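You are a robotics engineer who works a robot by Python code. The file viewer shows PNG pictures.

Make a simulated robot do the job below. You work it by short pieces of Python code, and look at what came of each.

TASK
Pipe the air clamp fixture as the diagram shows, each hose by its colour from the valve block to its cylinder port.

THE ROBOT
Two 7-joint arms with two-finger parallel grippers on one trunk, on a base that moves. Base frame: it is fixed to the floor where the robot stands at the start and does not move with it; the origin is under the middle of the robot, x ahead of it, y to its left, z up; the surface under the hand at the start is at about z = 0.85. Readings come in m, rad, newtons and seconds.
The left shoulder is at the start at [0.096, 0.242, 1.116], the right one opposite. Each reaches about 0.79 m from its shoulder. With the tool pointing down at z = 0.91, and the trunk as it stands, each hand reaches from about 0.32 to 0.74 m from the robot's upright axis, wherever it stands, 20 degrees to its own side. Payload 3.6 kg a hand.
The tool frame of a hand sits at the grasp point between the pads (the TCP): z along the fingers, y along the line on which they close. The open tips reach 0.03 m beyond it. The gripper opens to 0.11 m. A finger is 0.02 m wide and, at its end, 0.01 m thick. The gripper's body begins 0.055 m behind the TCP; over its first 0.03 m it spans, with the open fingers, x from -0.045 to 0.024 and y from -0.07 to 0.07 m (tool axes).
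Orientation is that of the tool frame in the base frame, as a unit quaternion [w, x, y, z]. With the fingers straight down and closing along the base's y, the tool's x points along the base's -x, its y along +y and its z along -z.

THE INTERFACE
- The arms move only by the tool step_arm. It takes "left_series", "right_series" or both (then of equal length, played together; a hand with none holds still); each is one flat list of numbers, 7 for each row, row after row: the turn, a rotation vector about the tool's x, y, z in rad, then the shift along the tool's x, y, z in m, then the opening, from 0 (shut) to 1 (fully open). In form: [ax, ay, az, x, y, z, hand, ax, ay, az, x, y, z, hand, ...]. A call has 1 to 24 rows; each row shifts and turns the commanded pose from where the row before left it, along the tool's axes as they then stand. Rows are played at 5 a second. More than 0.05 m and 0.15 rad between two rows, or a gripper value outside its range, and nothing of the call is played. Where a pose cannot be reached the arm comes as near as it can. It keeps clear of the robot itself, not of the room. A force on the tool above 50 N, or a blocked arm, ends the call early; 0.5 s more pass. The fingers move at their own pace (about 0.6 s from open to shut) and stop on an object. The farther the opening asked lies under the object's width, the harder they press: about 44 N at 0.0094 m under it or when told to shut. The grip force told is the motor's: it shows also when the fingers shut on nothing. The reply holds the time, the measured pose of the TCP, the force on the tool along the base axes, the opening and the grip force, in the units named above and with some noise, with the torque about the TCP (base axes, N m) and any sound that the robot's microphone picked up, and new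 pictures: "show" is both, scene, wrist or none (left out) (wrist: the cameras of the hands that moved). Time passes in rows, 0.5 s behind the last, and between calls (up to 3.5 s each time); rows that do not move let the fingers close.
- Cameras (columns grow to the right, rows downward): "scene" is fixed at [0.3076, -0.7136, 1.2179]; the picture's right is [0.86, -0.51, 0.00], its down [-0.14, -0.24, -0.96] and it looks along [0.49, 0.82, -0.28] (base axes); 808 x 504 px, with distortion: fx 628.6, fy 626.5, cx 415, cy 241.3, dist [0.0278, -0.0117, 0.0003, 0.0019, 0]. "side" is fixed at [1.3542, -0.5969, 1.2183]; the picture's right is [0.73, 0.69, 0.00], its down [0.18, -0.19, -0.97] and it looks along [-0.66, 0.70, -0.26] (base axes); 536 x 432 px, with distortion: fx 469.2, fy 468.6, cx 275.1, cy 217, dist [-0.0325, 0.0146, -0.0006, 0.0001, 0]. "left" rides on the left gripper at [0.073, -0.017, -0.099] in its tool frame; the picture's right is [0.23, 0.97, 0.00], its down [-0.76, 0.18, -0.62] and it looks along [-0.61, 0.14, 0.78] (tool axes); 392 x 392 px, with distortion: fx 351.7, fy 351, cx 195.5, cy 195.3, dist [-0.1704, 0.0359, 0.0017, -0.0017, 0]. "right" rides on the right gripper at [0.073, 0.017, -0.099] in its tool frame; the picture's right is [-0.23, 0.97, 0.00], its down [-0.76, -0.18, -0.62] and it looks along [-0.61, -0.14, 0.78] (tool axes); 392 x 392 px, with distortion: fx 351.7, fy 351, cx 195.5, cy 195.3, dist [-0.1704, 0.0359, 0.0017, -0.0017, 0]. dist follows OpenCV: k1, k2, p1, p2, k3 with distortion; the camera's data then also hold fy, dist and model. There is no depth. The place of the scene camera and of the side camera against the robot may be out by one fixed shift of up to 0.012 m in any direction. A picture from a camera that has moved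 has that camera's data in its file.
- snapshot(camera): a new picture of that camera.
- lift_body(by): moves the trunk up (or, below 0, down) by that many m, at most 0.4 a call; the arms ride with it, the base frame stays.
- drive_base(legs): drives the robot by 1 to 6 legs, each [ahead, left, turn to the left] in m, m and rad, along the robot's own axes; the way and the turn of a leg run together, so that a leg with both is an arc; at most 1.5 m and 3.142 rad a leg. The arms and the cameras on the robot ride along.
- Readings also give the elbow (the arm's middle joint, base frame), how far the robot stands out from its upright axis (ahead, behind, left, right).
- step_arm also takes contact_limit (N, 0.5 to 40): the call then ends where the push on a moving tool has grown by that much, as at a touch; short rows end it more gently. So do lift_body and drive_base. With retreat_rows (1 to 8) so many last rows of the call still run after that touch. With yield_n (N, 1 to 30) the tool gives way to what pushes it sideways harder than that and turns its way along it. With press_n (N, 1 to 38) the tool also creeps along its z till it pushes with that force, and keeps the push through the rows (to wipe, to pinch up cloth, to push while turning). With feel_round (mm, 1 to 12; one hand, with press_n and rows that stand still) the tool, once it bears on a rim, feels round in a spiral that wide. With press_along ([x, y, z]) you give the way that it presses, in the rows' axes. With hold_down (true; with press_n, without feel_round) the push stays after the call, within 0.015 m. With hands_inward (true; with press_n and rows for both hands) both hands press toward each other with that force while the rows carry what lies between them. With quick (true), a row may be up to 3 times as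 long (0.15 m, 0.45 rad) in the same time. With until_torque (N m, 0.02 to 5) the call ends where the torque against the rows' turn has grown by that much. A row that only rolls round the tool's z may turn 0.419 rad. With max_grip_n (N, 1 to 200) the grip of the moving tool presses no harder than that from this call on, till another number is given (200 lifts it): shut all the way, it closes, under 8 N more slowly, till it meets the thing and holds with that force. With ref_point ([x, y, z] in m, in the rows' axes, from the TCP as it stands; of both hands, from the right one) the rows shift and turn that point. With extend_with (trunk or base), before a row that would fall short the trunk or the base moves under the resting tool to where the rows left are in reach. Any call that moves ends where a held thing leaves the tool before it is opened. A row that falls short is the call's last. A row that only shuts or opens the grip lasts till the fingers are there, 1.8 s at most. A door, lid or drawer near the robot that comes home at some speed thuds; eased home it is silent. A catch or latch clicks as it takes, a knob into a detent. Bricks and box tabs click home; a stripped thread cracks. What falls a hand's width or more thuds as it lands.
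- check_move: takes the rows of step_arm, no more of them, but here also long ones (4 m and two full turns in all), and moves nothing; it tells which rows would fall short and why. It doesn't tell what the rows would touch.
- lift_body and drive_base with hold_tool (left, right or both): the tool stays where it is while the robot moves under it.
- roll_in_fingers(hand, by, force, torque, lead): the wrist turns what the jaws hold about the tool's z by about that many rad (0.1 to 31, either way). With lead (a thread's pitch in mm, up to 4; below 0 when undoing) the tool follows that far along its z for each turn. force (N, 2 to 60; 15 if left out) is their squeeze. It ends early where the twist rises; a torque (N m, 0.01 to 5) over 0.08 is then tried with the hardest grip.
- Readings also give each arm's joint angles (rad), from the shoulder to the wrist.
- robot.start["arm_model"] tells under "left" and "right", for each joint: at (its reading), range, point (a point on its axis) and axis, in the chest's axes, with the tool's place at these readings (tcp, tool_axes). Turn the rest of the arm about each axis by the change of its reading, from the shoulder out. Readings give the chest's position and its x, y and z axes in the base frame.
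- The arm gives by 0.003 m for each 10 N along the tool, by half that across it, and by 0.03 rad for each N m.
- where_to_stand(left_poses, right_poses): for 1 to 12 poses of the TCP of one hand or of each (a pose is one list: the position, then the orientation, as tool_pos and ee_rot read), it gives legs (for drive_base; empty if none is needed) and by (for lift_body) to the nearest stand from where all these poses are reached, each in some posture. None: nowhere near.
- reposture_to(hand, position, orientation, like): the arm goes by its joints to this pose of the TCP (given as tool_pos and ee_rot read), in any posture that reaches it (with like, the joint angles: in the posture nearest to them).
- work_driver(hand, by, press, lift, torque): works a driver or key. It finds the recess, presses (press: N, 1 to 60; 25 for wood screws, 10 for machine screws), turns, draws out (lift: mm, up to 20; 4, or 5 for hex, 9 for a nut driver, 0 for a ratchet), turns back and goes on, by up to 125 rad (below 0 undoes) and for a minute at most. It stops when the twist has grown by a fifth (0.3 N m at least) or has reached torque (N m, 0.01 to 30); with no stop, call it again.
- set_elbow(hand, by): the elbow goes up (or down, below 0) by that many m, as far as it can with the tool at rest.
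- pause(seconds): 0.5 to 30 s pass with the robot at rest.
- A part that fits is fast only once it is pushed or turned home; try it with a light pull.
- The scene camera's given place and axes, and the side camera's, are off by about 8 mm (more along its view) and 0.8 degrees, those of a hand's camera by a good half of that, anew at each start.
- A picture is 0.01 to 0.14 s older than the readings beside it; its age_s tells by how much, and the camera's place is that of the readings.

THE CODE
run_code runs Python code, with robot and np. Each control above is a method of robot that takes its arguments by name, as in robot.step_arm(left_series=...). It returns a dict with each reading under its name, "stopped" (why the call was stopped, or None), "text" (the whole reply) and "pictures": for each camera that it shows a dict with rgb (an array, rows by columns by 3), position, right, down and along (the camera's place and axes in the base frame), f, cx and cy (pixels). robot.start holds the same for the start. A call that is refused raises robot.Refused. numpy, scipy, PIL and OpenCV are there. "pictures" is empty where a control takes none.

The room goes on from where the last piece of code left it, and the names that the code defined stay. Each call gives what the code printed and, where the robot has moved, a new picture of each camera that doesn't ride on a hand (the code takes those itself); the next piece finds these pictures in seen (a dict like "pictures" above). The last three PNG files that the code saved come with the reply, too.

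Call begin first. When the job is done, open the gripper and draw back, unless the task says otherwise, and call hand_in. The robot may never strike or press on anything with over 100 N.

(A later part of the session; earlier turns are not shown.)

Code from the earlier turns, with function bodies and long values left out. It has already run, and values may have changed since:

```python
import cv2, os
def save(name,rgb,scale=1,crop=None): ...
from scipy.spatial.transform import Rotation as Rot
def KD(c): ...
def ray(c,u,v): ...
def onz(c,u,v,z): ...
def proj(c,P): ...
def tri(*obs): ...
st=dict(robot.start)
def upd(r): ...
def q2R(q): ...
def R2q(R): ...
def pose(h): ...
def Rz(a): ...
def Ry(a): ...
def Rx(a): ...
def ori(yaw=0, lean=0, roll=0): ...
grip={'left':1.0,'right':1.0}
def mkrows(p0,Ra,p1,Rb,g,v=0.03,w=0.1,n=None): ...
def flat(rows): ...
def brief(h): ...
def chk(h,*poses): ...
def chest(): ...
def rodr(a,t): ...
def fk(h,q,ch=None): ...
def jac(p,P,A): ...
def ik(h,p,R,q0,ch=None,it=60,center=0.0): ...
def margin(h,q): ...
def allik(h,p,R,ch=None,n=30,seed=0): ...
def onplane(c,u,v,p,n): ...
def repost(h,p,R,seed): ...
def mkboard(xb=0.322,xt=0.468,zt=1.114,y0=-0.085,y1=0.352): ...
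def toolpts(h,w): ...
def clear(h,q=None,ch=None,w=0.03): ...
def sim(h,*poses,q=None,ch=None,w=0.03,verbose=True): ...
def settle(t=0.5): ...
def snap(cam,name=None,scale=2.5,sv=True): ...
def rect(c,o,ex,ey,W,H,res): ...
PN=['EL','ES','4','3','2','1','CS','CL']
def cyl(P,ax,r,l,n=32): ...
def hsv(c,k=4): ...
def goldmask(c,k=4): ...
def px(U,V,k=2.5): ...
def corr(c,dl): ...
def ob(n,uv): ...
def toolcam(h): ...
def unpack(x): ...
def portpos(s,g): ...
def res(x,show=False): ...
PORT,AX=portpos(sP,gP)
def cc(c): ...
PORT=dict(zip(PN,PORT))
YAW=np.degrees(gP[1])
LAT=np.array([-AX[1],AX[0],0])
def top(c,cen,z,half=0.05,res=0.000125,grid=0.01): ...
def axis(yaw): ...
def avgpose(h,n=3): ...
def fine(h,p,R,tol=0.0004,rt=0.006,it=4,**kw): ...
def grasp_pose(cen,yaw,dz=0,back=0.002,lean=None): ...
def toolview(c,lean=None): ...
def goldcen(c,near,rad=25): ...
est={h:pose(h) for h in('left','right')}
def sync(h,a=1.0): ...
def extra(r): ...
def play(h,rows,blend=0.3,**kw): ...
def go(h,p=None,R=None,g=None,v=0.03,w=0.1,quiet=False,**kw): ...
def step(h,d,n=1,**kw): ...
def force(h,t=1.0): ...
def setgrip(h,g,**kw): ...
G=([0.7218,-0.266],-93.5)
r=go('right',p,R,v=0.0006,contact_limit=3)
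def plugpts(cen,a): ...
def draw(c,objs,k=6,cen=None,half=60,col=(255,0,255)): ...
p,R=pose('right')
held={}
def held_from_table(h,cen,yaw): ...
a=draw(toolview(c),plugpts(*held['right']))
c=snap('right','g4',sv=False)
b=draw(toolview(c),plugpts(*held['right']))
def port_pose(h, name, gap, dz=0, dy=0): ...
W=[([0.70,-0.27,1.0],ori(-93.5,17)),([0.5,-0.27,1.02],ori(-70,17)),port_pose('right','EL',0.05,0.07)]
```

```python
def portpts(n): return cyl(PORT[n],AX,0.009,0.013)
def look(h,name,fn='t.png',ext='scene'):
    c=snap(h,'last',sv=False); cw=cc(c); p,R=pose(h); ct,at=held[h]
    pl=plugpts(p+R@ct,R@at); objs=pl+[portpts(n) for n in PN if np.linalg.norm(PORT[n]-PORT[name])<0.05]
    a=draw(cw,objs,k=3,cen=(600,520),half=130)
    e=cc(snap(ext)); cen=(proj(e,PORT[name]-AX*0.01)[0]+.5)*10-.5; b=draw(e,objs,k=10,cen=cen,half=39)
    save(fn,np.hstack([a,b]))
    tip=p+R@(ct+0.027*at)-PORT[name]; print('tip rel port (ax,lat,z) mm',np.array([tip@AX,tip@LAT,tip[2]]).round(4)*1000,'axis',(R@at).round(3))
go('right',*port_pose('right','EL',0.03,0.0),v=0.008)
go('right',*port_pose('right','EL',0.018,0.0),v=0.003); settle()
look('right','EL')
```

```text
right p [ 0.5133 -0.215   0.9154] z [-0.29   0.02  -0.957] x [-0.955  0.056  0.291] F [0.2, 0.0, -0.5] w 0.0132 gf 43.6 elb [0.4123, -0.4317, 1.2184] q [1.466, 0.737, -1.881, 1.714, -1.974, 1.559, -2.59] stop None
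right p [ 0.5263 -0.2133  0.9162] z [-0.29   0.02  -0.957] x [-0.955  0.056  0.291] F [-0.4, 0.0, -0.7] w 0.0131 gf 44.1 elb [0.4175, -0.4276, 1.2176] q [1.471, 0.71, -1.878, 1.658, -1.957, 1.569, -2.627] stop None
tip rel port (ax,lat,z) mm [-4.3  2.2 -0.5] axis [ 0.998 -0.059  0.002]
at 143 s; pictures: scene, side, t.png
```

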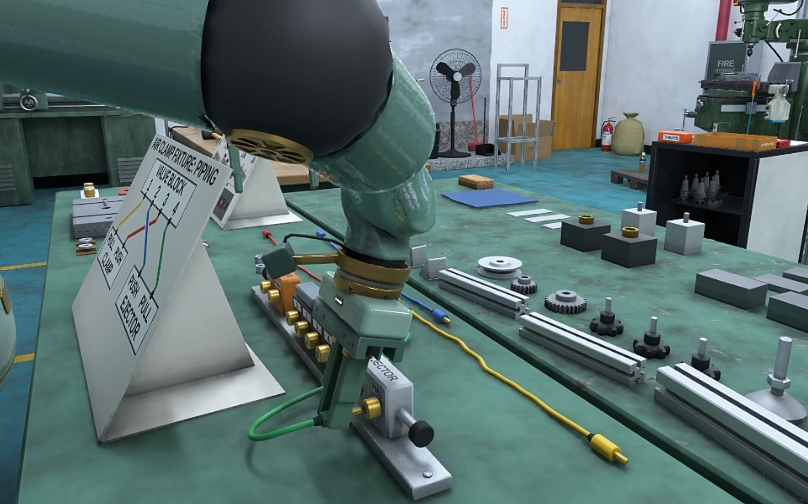

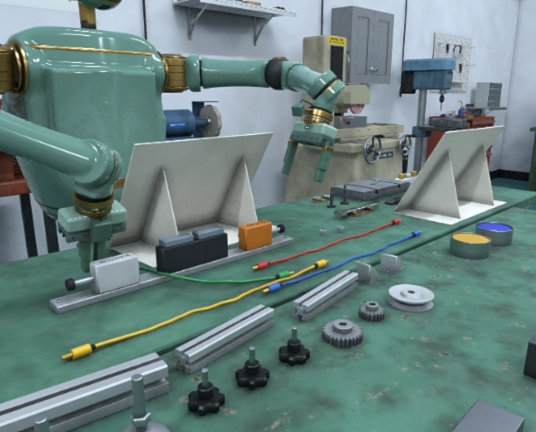

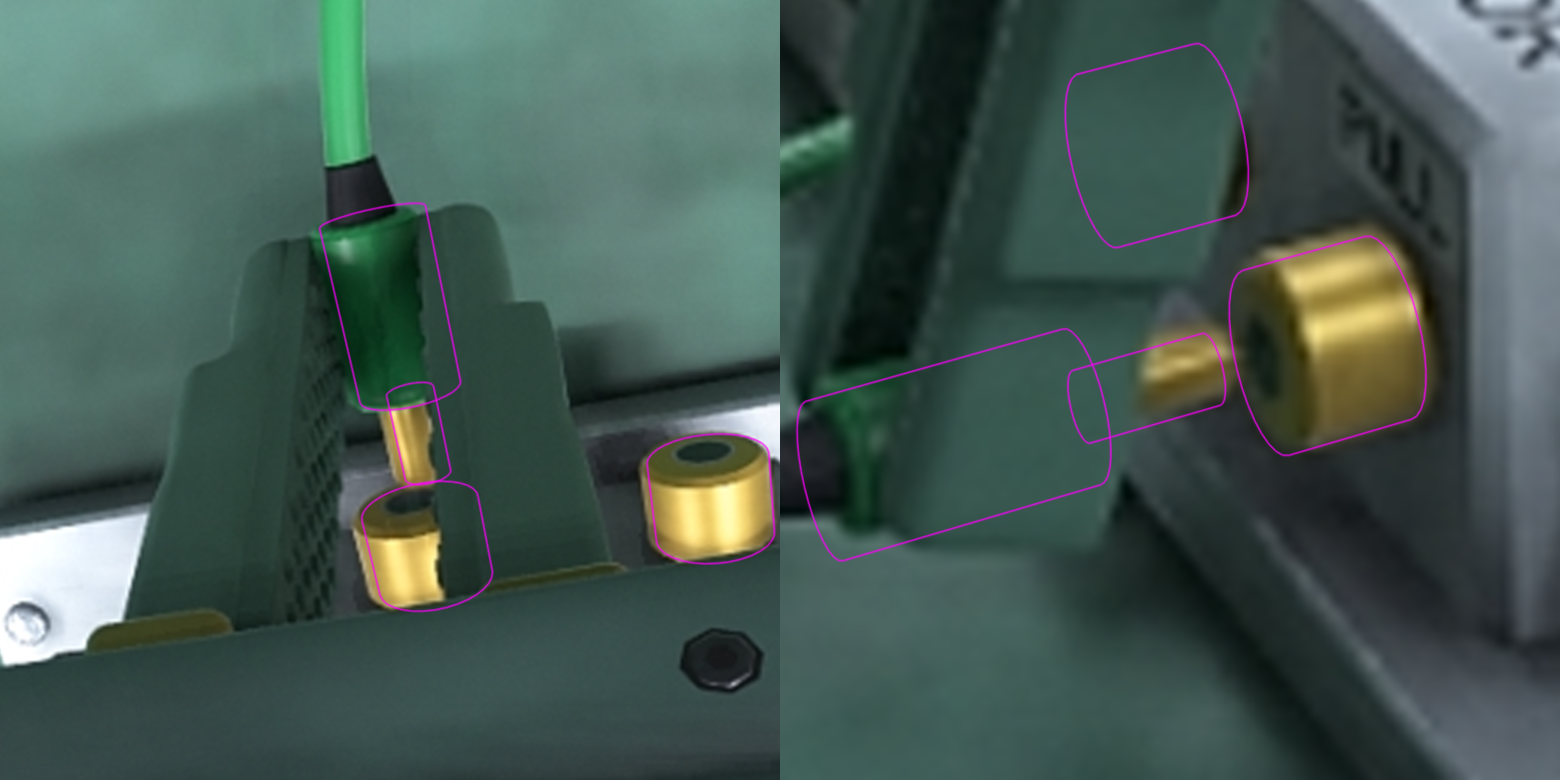

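```python
def gapof(h,name):
    p,R=est[h]; ct,at=held[h]; d=p+R@(ct+0.013*at)-PORT[name]; return np.array([-d@AX,d@LAT,d[2]])
def look(h,name,fn='t.png',ext='scene',ecam=None):
    c=snap(h,'last',sv=False); ct,at=held[h]; g=gapof(h,name)[0]; tv=toolview(c); yv=np.array([0,1.,0])
    m=ct+at*(0.013+g); objs=plugpts(ct,at)+[cyl(m,at,0.009,0.013),cyl(m,at,0.004,0)]
    a=draw(tv,objs,k=7,cen=(proj(tv,ct+at*0.022)[0]+.5)*7,half=56)
    p,R=est[h]; objs=plugpts(p+R@ct,R@at)+[portpts(n) for n in PN if np.linalg.norm(PORT[n]-PORT[name])<0.05]
    e=cc(snap(ext)); k=8 if ext in('scene','side') else 4; cen=(proj(e,PORT[name]-AX*0.01)[0]+.5)*k-.5; b=draw(e,objs,k=k,cen=cen,half=392//k)
    save(fn,np.hstack([a,b])); print('est gap,lat,z mm',(gapof(h,name)*1000).round(1))
print(gapof('right','EL')*1000)
step('right',-0.001*LAT+0.002*AX,2); settle(); look('right','EL','t0.png')
F0=force('right')
r=step('right',0.012*AX,16,contact_limit=5); F=force('right'); print(gapof('right','EL')*1000,F-F0,st['right_torque'])
look('right','EL','t1.png')
```

```text
[18.0616  0.6841 -0.1263]
est gap,lat,z mm [15.9 -0.6 -0.2]
STOPPED stopped in row 13 (right hand): the force on the tool changed by as much as was asked; the commanded pose now lies on the row's line, as far along as the tool got
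[9.9192 0.085  0.335 ] [-1.3 -0.5  0.5] [0.02, 0.01, 0.02]
est gap,lat,z mm [9.9 0.1 0.3]
at 150 s; pictures: scene, side, t0.png, t1.png
```

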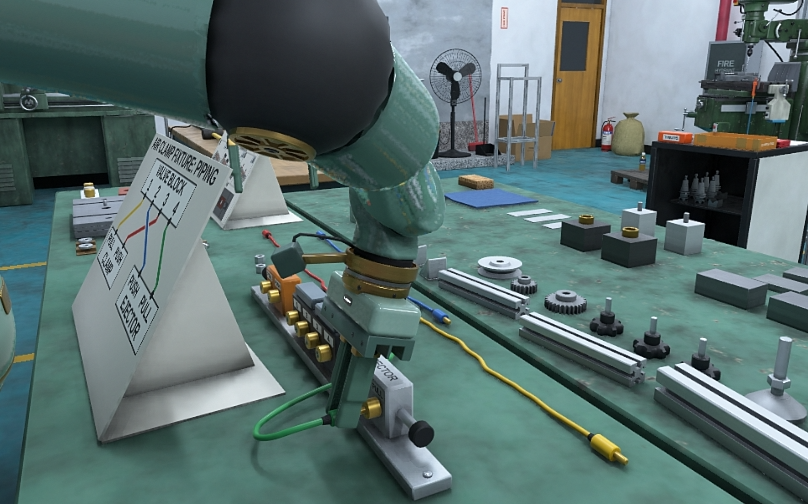

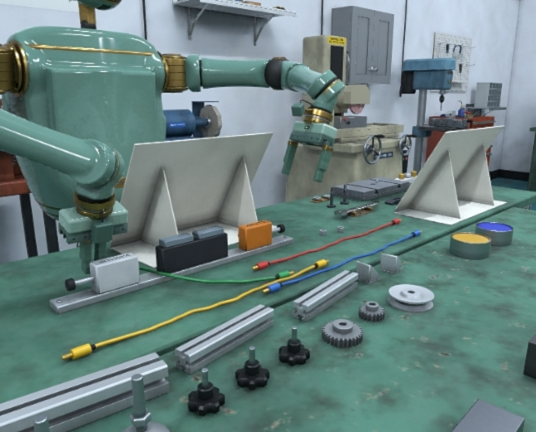

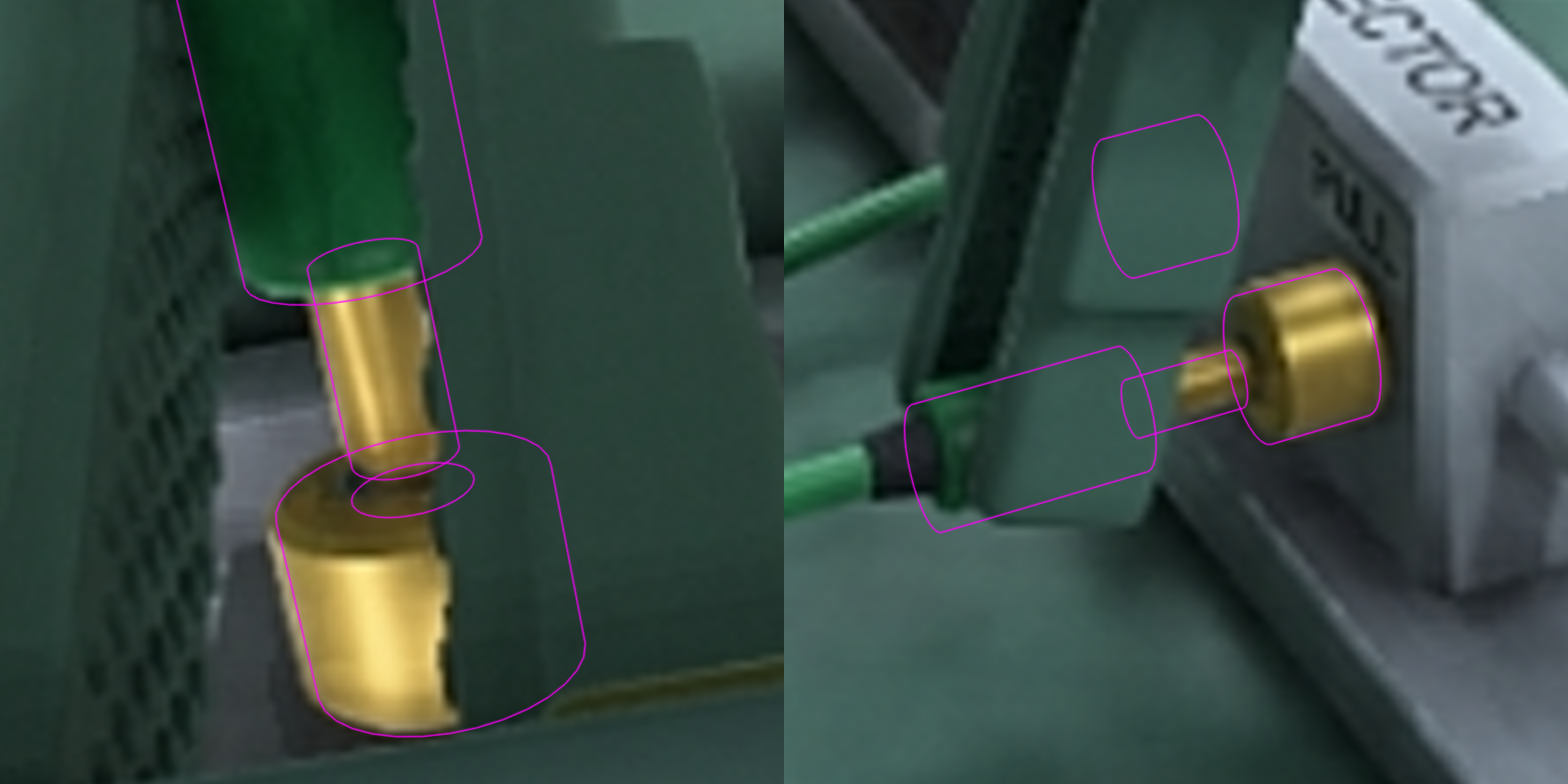

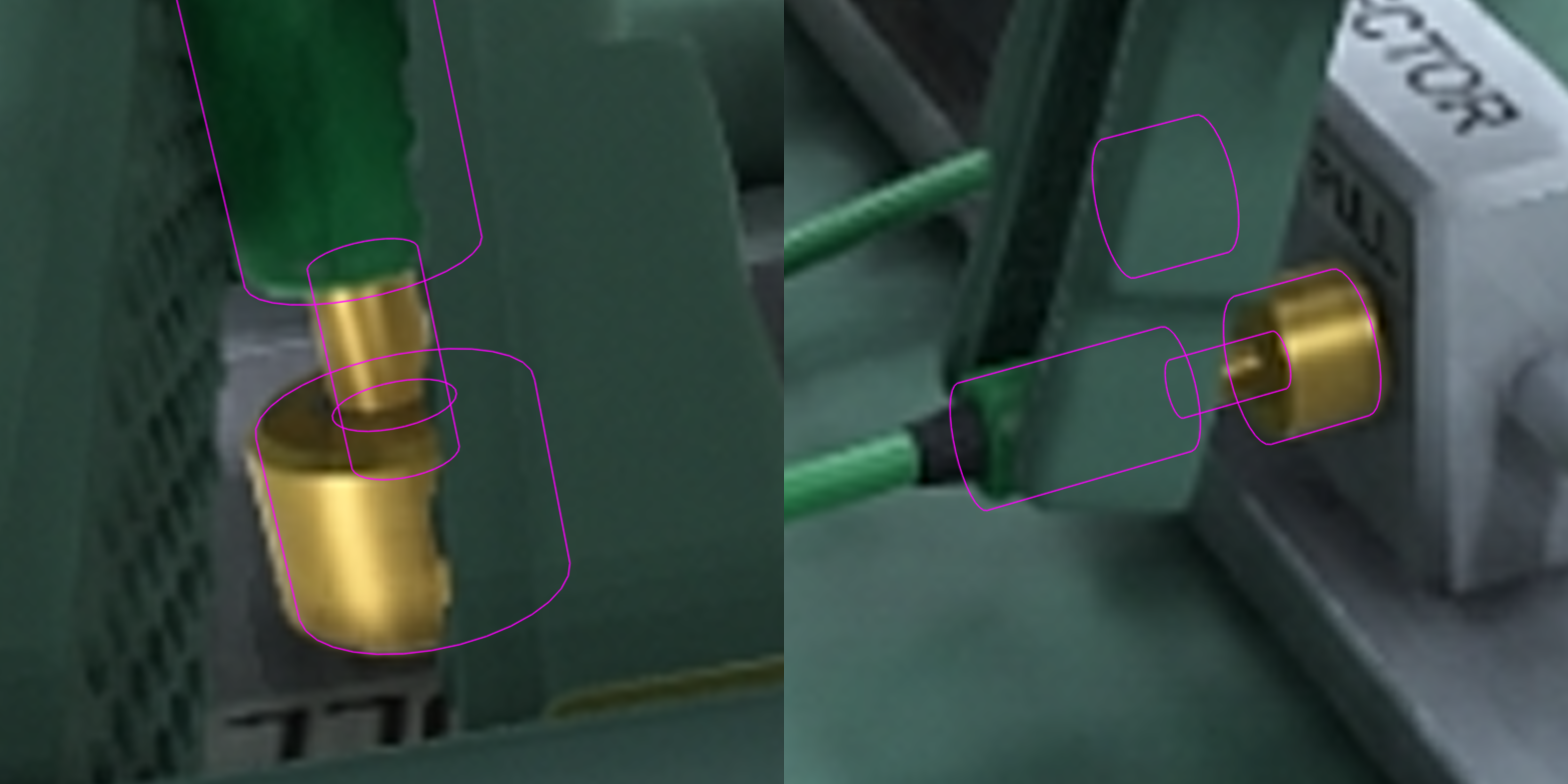

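```python
def meas_gap(h,name):
    p,R=pose(h); ct,at=held[h]; d=p+R@(ct+0.013*at)-PORT[name]; return np.array([-d@AX,d@LAT,d[2]])*1000
for i in range(8):
    r=step('right',0.002*AX,2,blend=0); F=force('right',0.6)-F0; print(i,(gapof('right','EL')*1000).round(1),meas_gap('right','EL').round(1),F.round(1),st['right_gripper_width'],[k for k in r if k not in robot.start], r.get('sound'))
    if np.linalg.norm(F)>18: break
look('right','EL','t1.png'); print(r['text'])
```

```text
0 [7.9 0.1 0.3] [9.9 0.  0.2] [-4.   1.6  1.5] 0.0131 ["right joints allow a turn about the tool's z of"] None
1 [5.9 0.1 0.3] [ 7.6 -0.2 -0.1] [-4.4  0.9  1.1] 0.0131 ["right joints allow a turn about the tool's z of"] None
2 [3.9 0.1 0.3] [ 5.2 -0.2 -0.3] [-7.6 -1.1  1.8] 0.0131 ["right joints allow a turn about the tool's z of"] None
3 [1.9 0.1 0.3] [ 6.3 -0.1 -0.2] [-9.  -1.2 -0.7] 0.0131 ["right joints allow a turn about the tool's z of"] None
4 [-0.1  0.1  0.3] [ 4.9 -0.9  0.2] [-13.1   0.5   0. ] 0.0131 ["right joints allow a turn about the tool's z of"] None
5 [-2.1  0.1  0.3] [ 1.6 -1.  -0.5] [-10.6   0.    2.4] 0.0131 ["right joints allow a turn about the tool's z of"] None
MSG heard: snap
6 [ 0.9 -1.6  0.6] [ 0.8 -1.6  0.6] [-11.7  -2.3   2.7] 0.0131 ["right joints allow a turn about the tool's z of", 'heard'] None
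7 [-1.1 -1.6  0.6] [ 0.7 -1.6  0.6] [-15.3   0.3   0.8] 0.0131 ["right joints allow a turn about the tool's z of"] None
est gap,lat,z mm [-1.1 -1.6  0.6]
clock: 159.0
left_tool_pos: [0.6401, 0.2797, 1.0488]
left_ee_rot: [-0.132, -0.634, 0.754, -0.109]
left_contact_force: [0.0, 0.4, -0.1]
left_torque: [0.02, -0.01, 0.03]
left_gripper_width: 0.1097
left_gripper_force: 0.1
left_joint angles: [1.684, 0.862, -1.77, 1.395, 2.416, -1.546, 2.304]
left_elbow: [0.3931, 0.4623, 1.2713]
right_tool_pos: [0.544, -0.218, 0.9173]
right_ee_rot: [-0.155, 0.03, 0.987, 0.002]
right_contact_force: [-15.4, 0.9, 0.2]
right_torque: [-0.01, 0.36, -0.04]
right_gripper_width: 0.0131
right_gripper_force: 44.2
right_joint angles: [1.477, 0.667, -1.881, 1.55, -1.922, 1.597, -2.705]
right_elbow: [0.4251, -0.412, 1.2173]
right joints allow a turn about the tool's z of: [6.109, -0.349]
trunk travel left (down, up): [-0.387, 0.376]
robot x, y, heading: [0.1183, 0.0004, 0.001]
stands out: [0.596, 0.301, 0.529, 0.487]
chest position: [0.1469, 0.0, 1.2741]
chest axes: [[0.9968, -0.0001, -0.0796], [0.0001, 1.0, 0.0], [0.0796, 0.0, 0.9968]]
at 160 s; pictures: scene, side, t1.png
```

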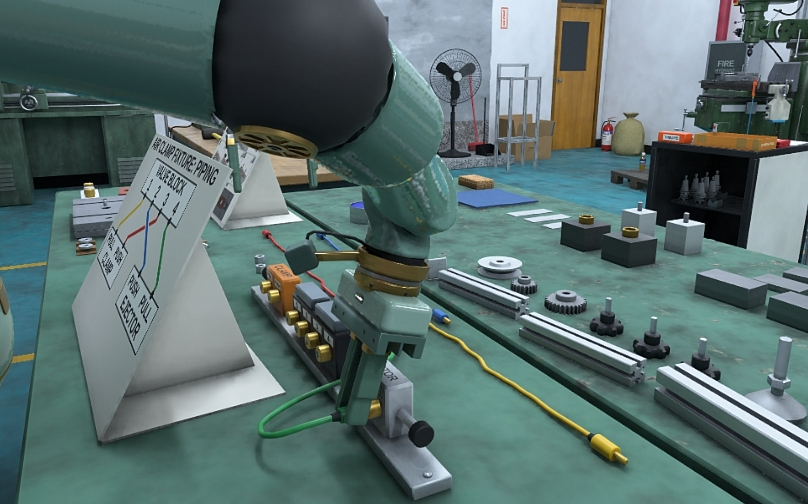

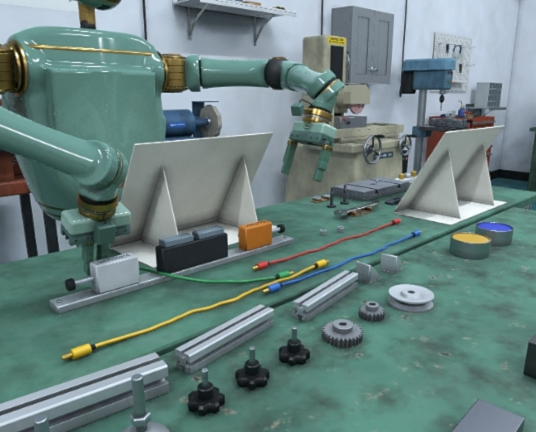

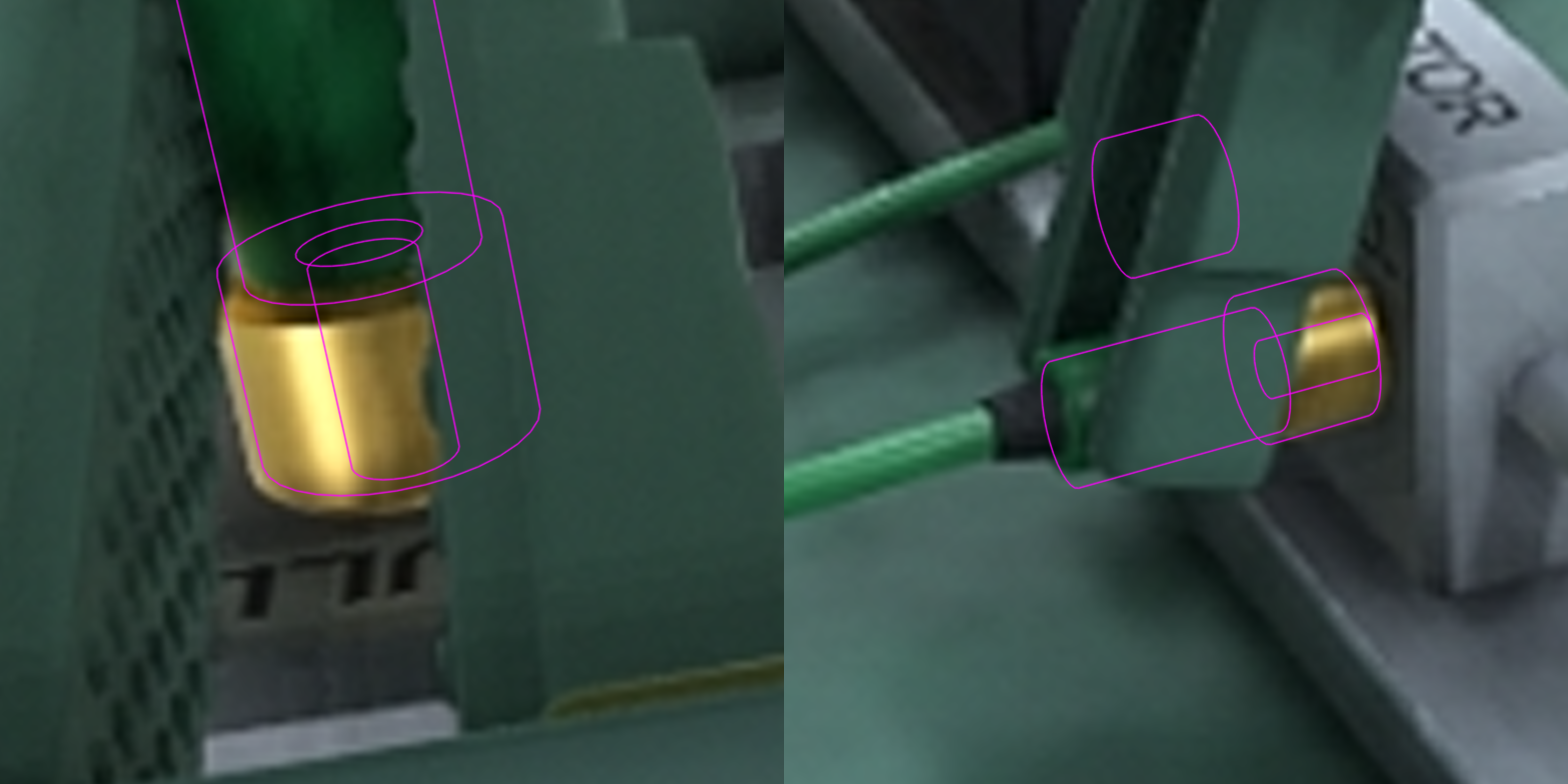

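```python
def tug(h,name,F0,fmax=4.5):
    for i in range(10):
        F=force(h,0.6)-F0; fa=F@AX; print('tug',meas_gap(h,name).round(1),F.round(1))
        if fa>fmax or meas_gap(h,name)[0]>4: break
        step(h,-AX*float(np.clip((fmax+1-fa)/3000,0.001,0.003)),2,blend=0)
    c=snap(h,'tug',sv=False)
    step(h,AX*max(0,fa)/2500,2,blend=0); print('relaxed',meas_gap(h,name).round(1),(force(h,0.6)-F0).round(1)); sync(h)
    return c
c=tug('right','EL',F0)
ct,at=held['right']; a=draw(toolview(c),plugpts(ct,at),k=7,cen=(proj(toolview(c),ct+at*0.022)[0]+.5)*7,half=56)
save('t0.png',a)
```

```text
tug [ 0.7 -1.6  0.6] [-14.9   1.    1.7]
tug [ 0.6 -1.5  0.5] [-9.3 -2.2  1.9]
tug [ 0.5 -1.5  0.6] [-5.  -1.6  1.6]
tug [ 0.5 -1.6  0.5] [ 2.2 -2.6  1.6]
tug [ 0.6 -1.5  0.4] [ 4.8 -0.6  0.5]
relaxed [ 0.6 -1.6  0.5] [-1.8 -1.5  1.8]
at 166 s; pictures: scene, side, t0.png
```

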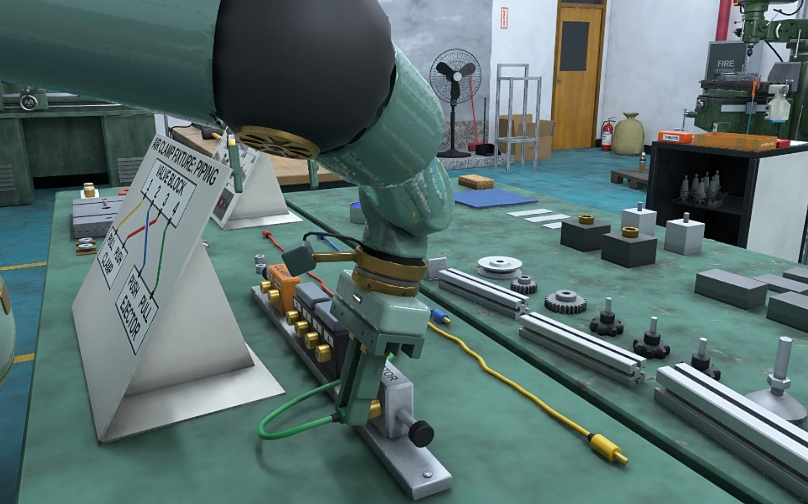

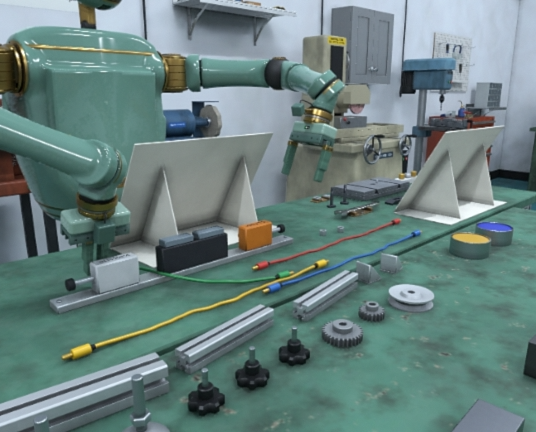

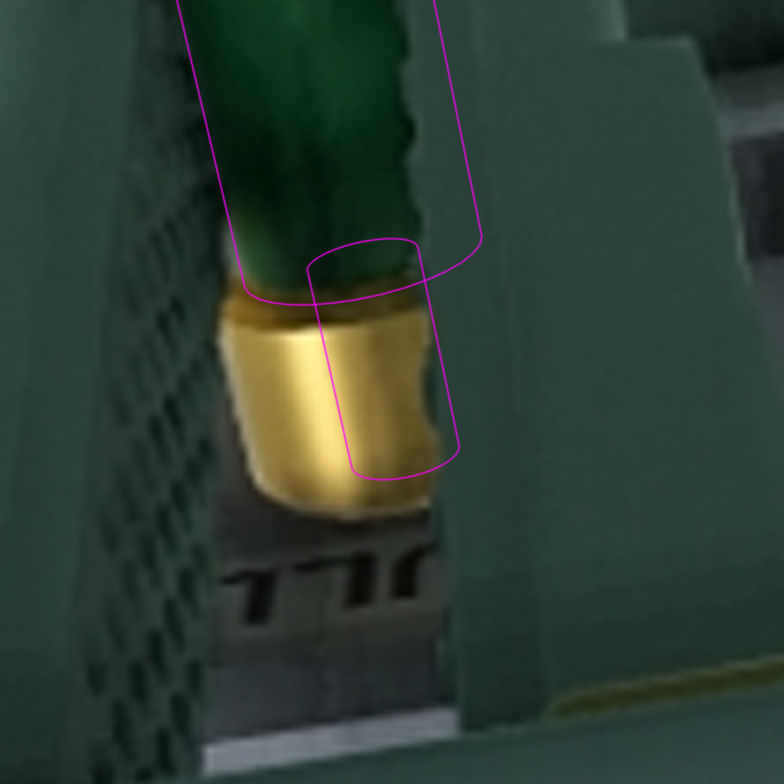

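```python
setgrip('right',0.22); sync('right')
step('right',[-0.002,0,0.04],8); step('right',[0,0,0.04],4); settle(); snap('right','c1')
go('right',[0.58,-0.26,1.05],ori(-40,10),g=0.6)
sim('left',([0.66,0.12,1.0],ori(75,17)))
go('left',[0.66,0.12,1.0],ori(75,17),v=0.02); settle(); c=snap('left','c2')
```

```text
grip right 0.0245 0.0
right p [ 0.5787 -0.2588  1.0493] z [-0.138  0.111 -0.984] x [-0.755  0.632  0.177] F [0.4, -0.1, 0.7] w 0.066 gf 0.0 elb [0.3877, -0.4654, 1.2783] q [1.702, 0.89, -1.752, 1.7, -1.909, 1.73, -2.194] stop None
  sim [0.66 0.12 1.  ] err 0.0000 margin 0.47 clear [0.093 0.074 0.09 ] q [ 1.6   0.46 -1.8   1.26  2.28 -1.4   2.42] elb [0.459 0.354 1.252]
left p [0.6586 0.1189 0.9985] z [-0.079 -0.284 -0.955] x [-0.249 -0.922  0.295] F [0.5, -0.2, 0.3] w 0.1097 gf 0.1 elb [0.4571, 0.3562, 1.2487] q [1.592, 0.463, -1.778, 1.269, 2.265, -1.405, 2.431] stop None
at 175 s; pictures: scene, side, c1.png, c2.png
```

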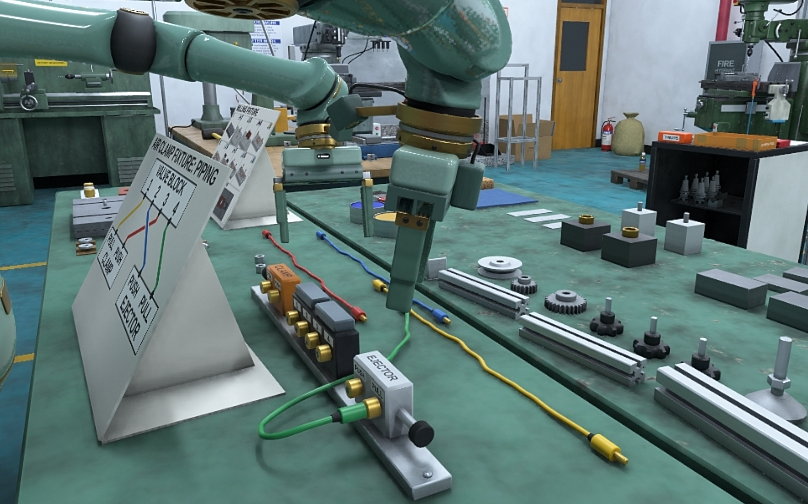

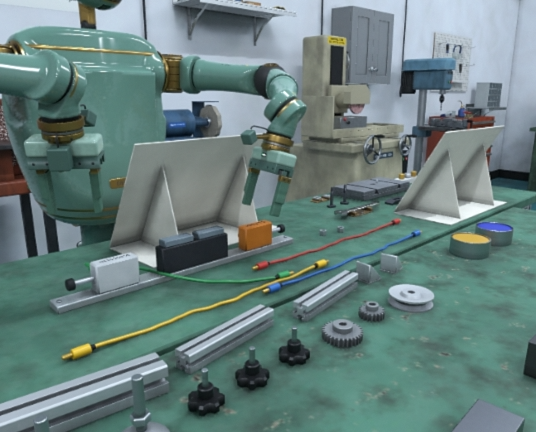

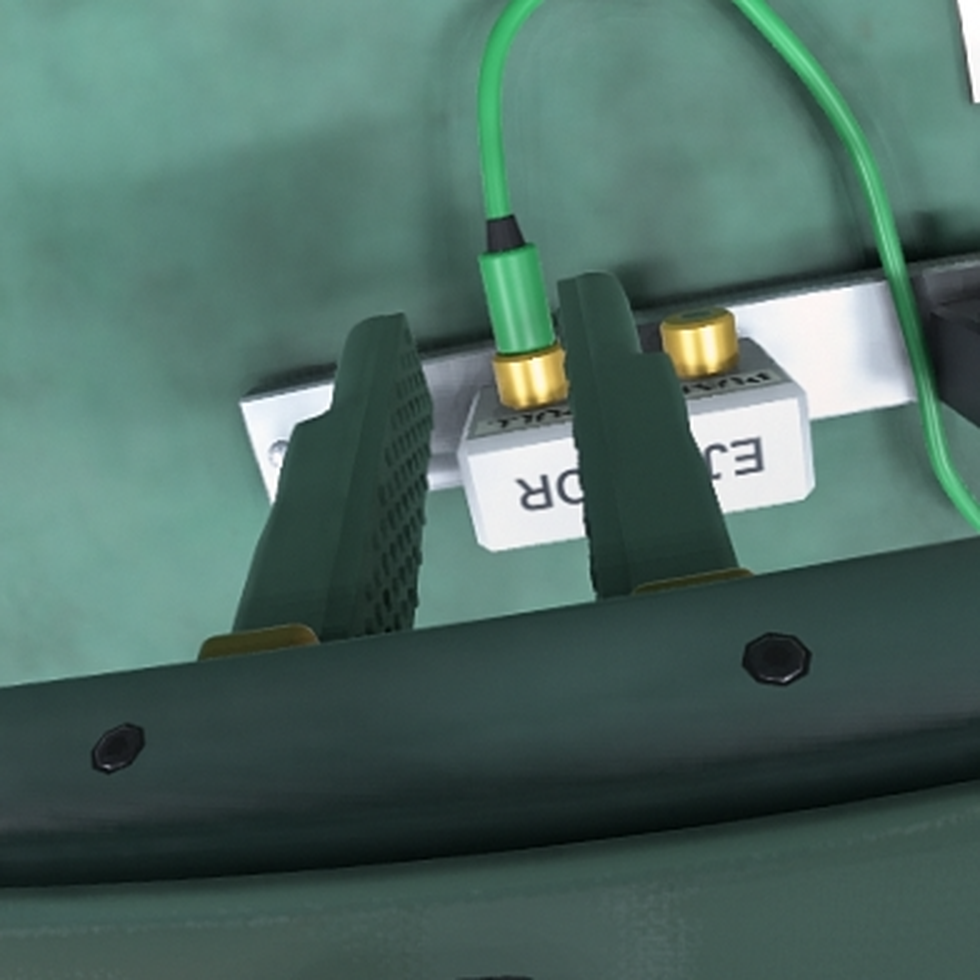

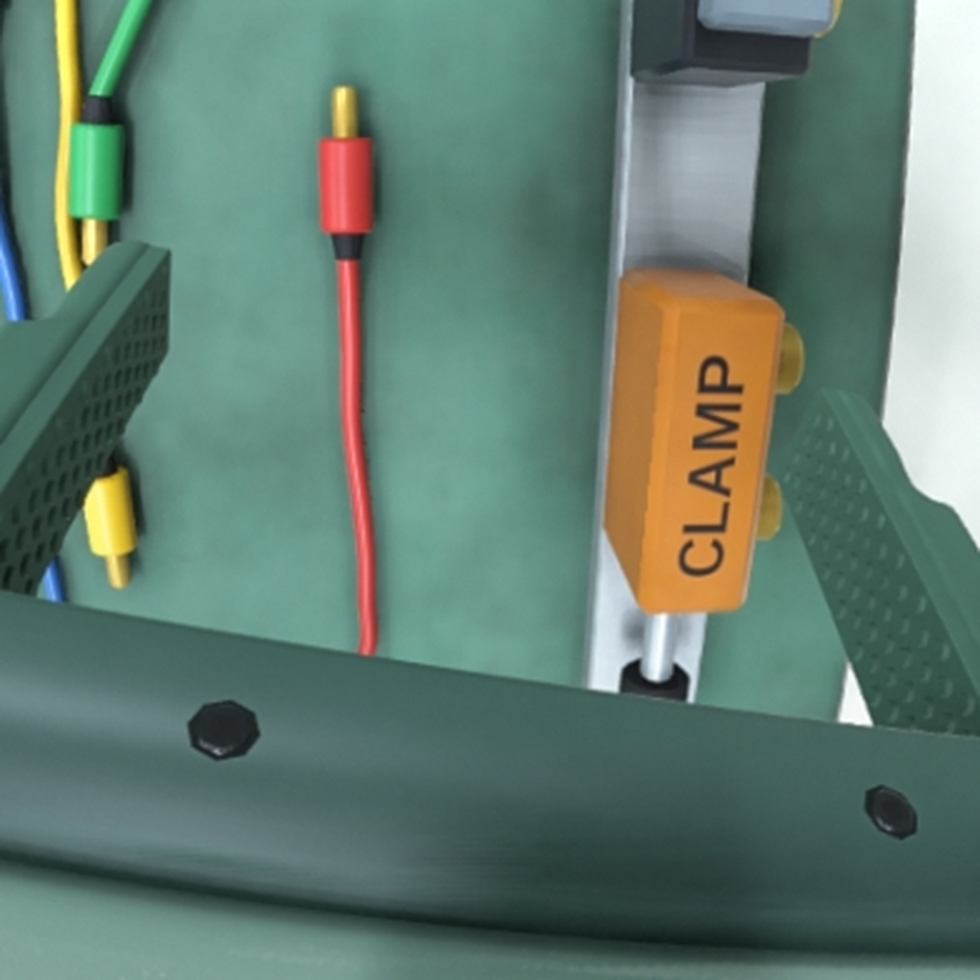

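```python
go('left',[0.60,0.30,1.10],ori(70,5))
r=upd(robot.drive_base(legs=[[0.035,0,0]])); print(r['stopped'],r['robot x, y, heading'],r['chest position']); sync('left');sync('right')
W=([0.66,-0.10,1.03],ori(-110,17)); sim('right',W,w=.07); go('right',*W,g=0.8); settle()
c=snap('right','c1'); a,f=top(c,[0.69,-0.03],0.853,half=0.12,res=0.0003,grid=0.02); save('t.png',a)
```

```text
left p [0.599  0.2992 1.101 ] z [-0.03  -0.087 -0.996] x [-0.34  -0.936  0.092] F [0.2, -0.2, 0.9] w 0.1097 gf 0.1 elb [0.3671, 0.48, 1.3151] q [1.904, 0.953, -1.862, 1.686, 2.32, -1.726, 2.447] stop None
None [0.1545, 0.001, 0.004] [0.1836, -0.0, 1.2738]
  sim [ 0.66 -0.1   1.03] err 0.0000 margin 0.76 clear [0.106 0.147 0.253] q [ 1.47  0.58 -1.51  1.65 -2.11  1.48 -0.6 ] elb [ 0.475 -0.389  1.224]
right p [ 0.6606 -0.0987  1.0279] z [ 0.103  0.27  -0.957] x [0.326 0.9   0.289] F [0.2, -0.6, -0.3] w 0.0882 gf 0.0 elb [0.4741, -0.391, 1.2236] q [1.466, 0.579, -1.511, 1.644, -2.11, 1.484, -0.597] stop None
at 183 s; pictures: scene, side, c1.png, t.png
```

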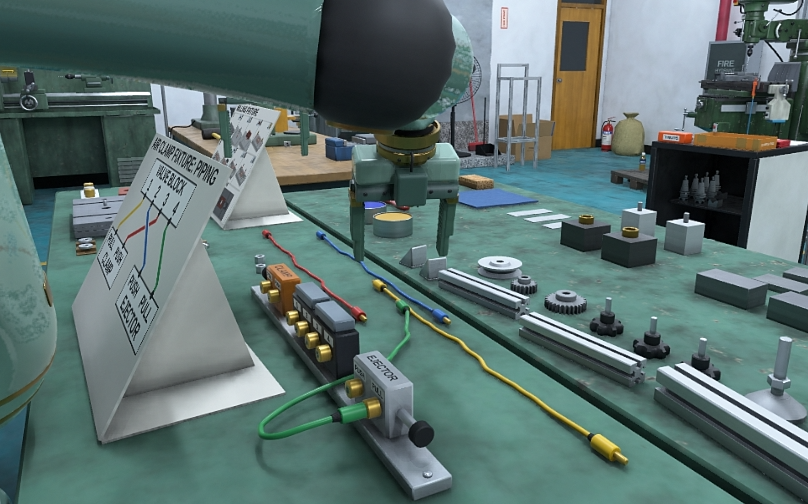

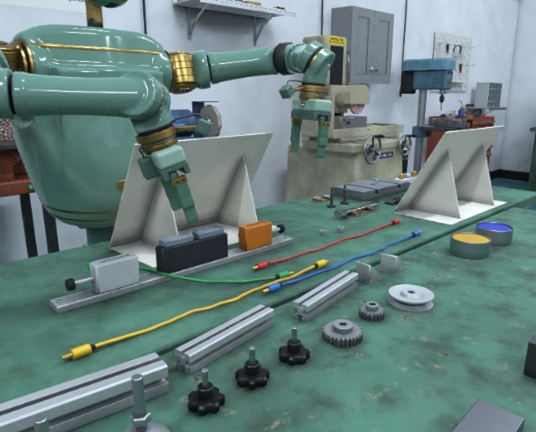

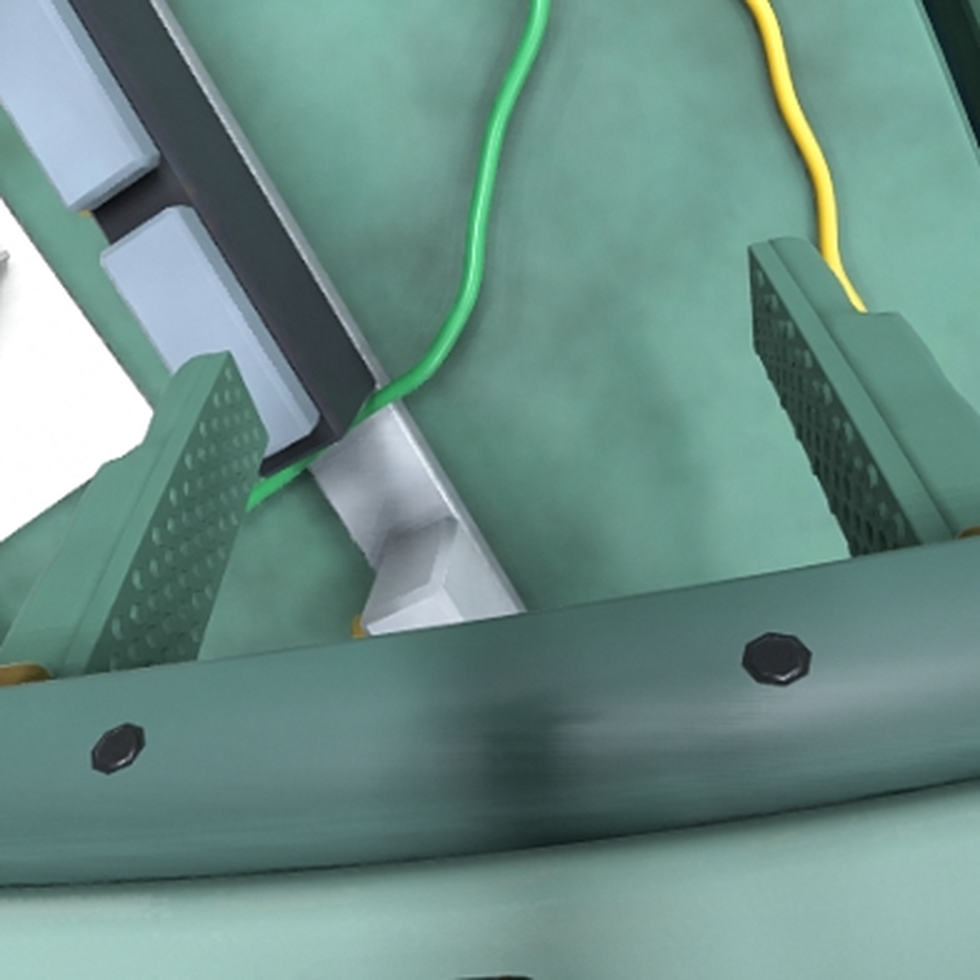

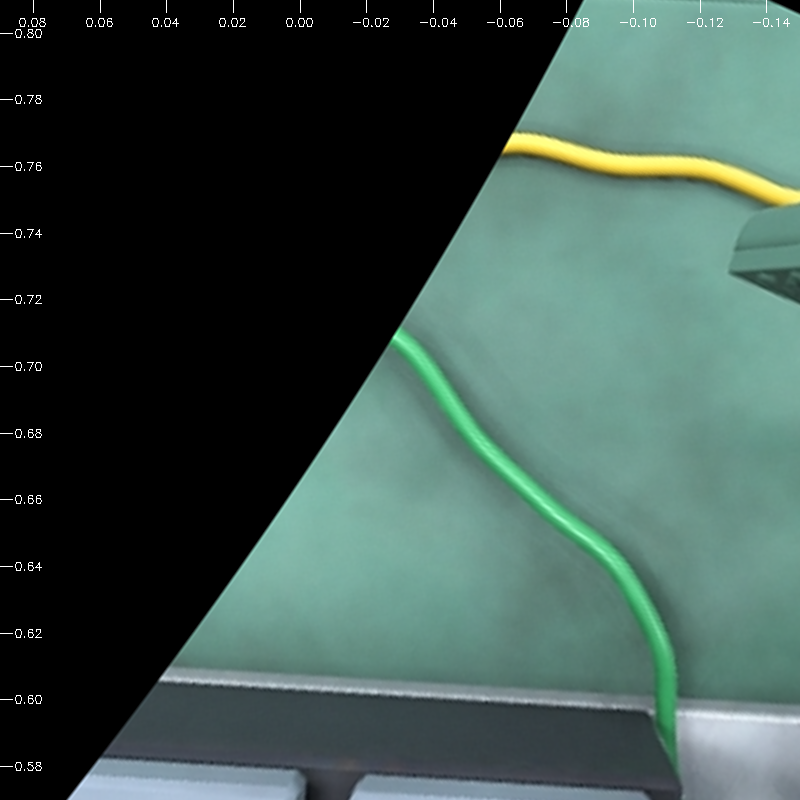

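```python
def hose_pose(cen,yaw,dz=0,lean=0): return grasp_pose(cen,yaw,dz,back=0,lean=lean)
H=([0.695,-0.039],-146)
path=[hose_pose(*H,0.03,10),hose_pose(*H,0.001,10),hose_pose(*H,0.06,10),hose_pose([0.64,-0.11],-160,0.09,5),hose_pose([0.52,-0.14],-175,0.07,0),hose_pose([0.50,-0.14],-175,0.015,0)]
ok,_=sim('right',*path); chk('right',*path)
go('right',*path[0],g=0.25,v=0.02); settle(); c=snap('right','c1'); a,f=top(c,H[0],0.853); save('t.png',a)
```

```text
sim [ 0.6907 -0.0419  0.9115] err 0.0000 margin 0.48 clear [0.103 0.081 0.159] q [ 1.28  0.23 -1.56  1.23 -2.38  1.45  0.03] elb [ 0.493 -0.286  1.162]
  sim [ 0.6907 -0.0419  0.8825] err 0.0000 margin 0.47 clear [0.124 0.076 0.148] q [ 1.23  0.21 -1.57  1.16 -2.39  1.39  0.02] elb [ 0.488 -0.278  1.146]
  sim [ 0.6907 -0.0419  0.9415] err 0.0000 margin 0.48 clear [0.122 0.079 0.155] q [ 1.34  0.26 -1.56  1.29 -2.36  1.51  0.04] elb [ 0.498 -0.293  1.178]
  sim [ 0.6375 -0.1109  0.971 ] err 0.0000 margin 0.47 clear [0.095 0.092 0.184] q [ 1.38  0.5  -1.56  1.65 -2.39  1.69  0.3 ] elb [ 0.48  -0.367  1.196]
  sim [ 0.52   -0.14    0.9502] err 0.0000 margin 0.34 clear [0.02  0.025 0.237] q [ 1.26  0.69 -1.58  2.07 -2.52  1.8   0.74] elb [ 0.444 -0.417  1.174]
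  sim [ 0.5    -0.14    0.8952] err 0.0000 margin 0.24 clear [0.007 0.012 0.26 ] q [ 1.14  0.68 -1.63  2.04 -2.62  1.7   0.8 ] elb [ 0.43  -0.415  1.143]
every row is in reach
right p [ 0.6891 -0.0416  0.9149] z [ 0.141  0.098 -0.985] x [0.815 0.554 0.171] F [0.5, 0.1, 0.5] w 0.0281 gf 0.0 elb [0.4949, -0.2898, 1.1654] q [1.293, 0.239, -1.571, 1.248, -2.377, 1.454, 0.042] stop None
at 185 s; pictures: scene, side, c1.png, t.png
```

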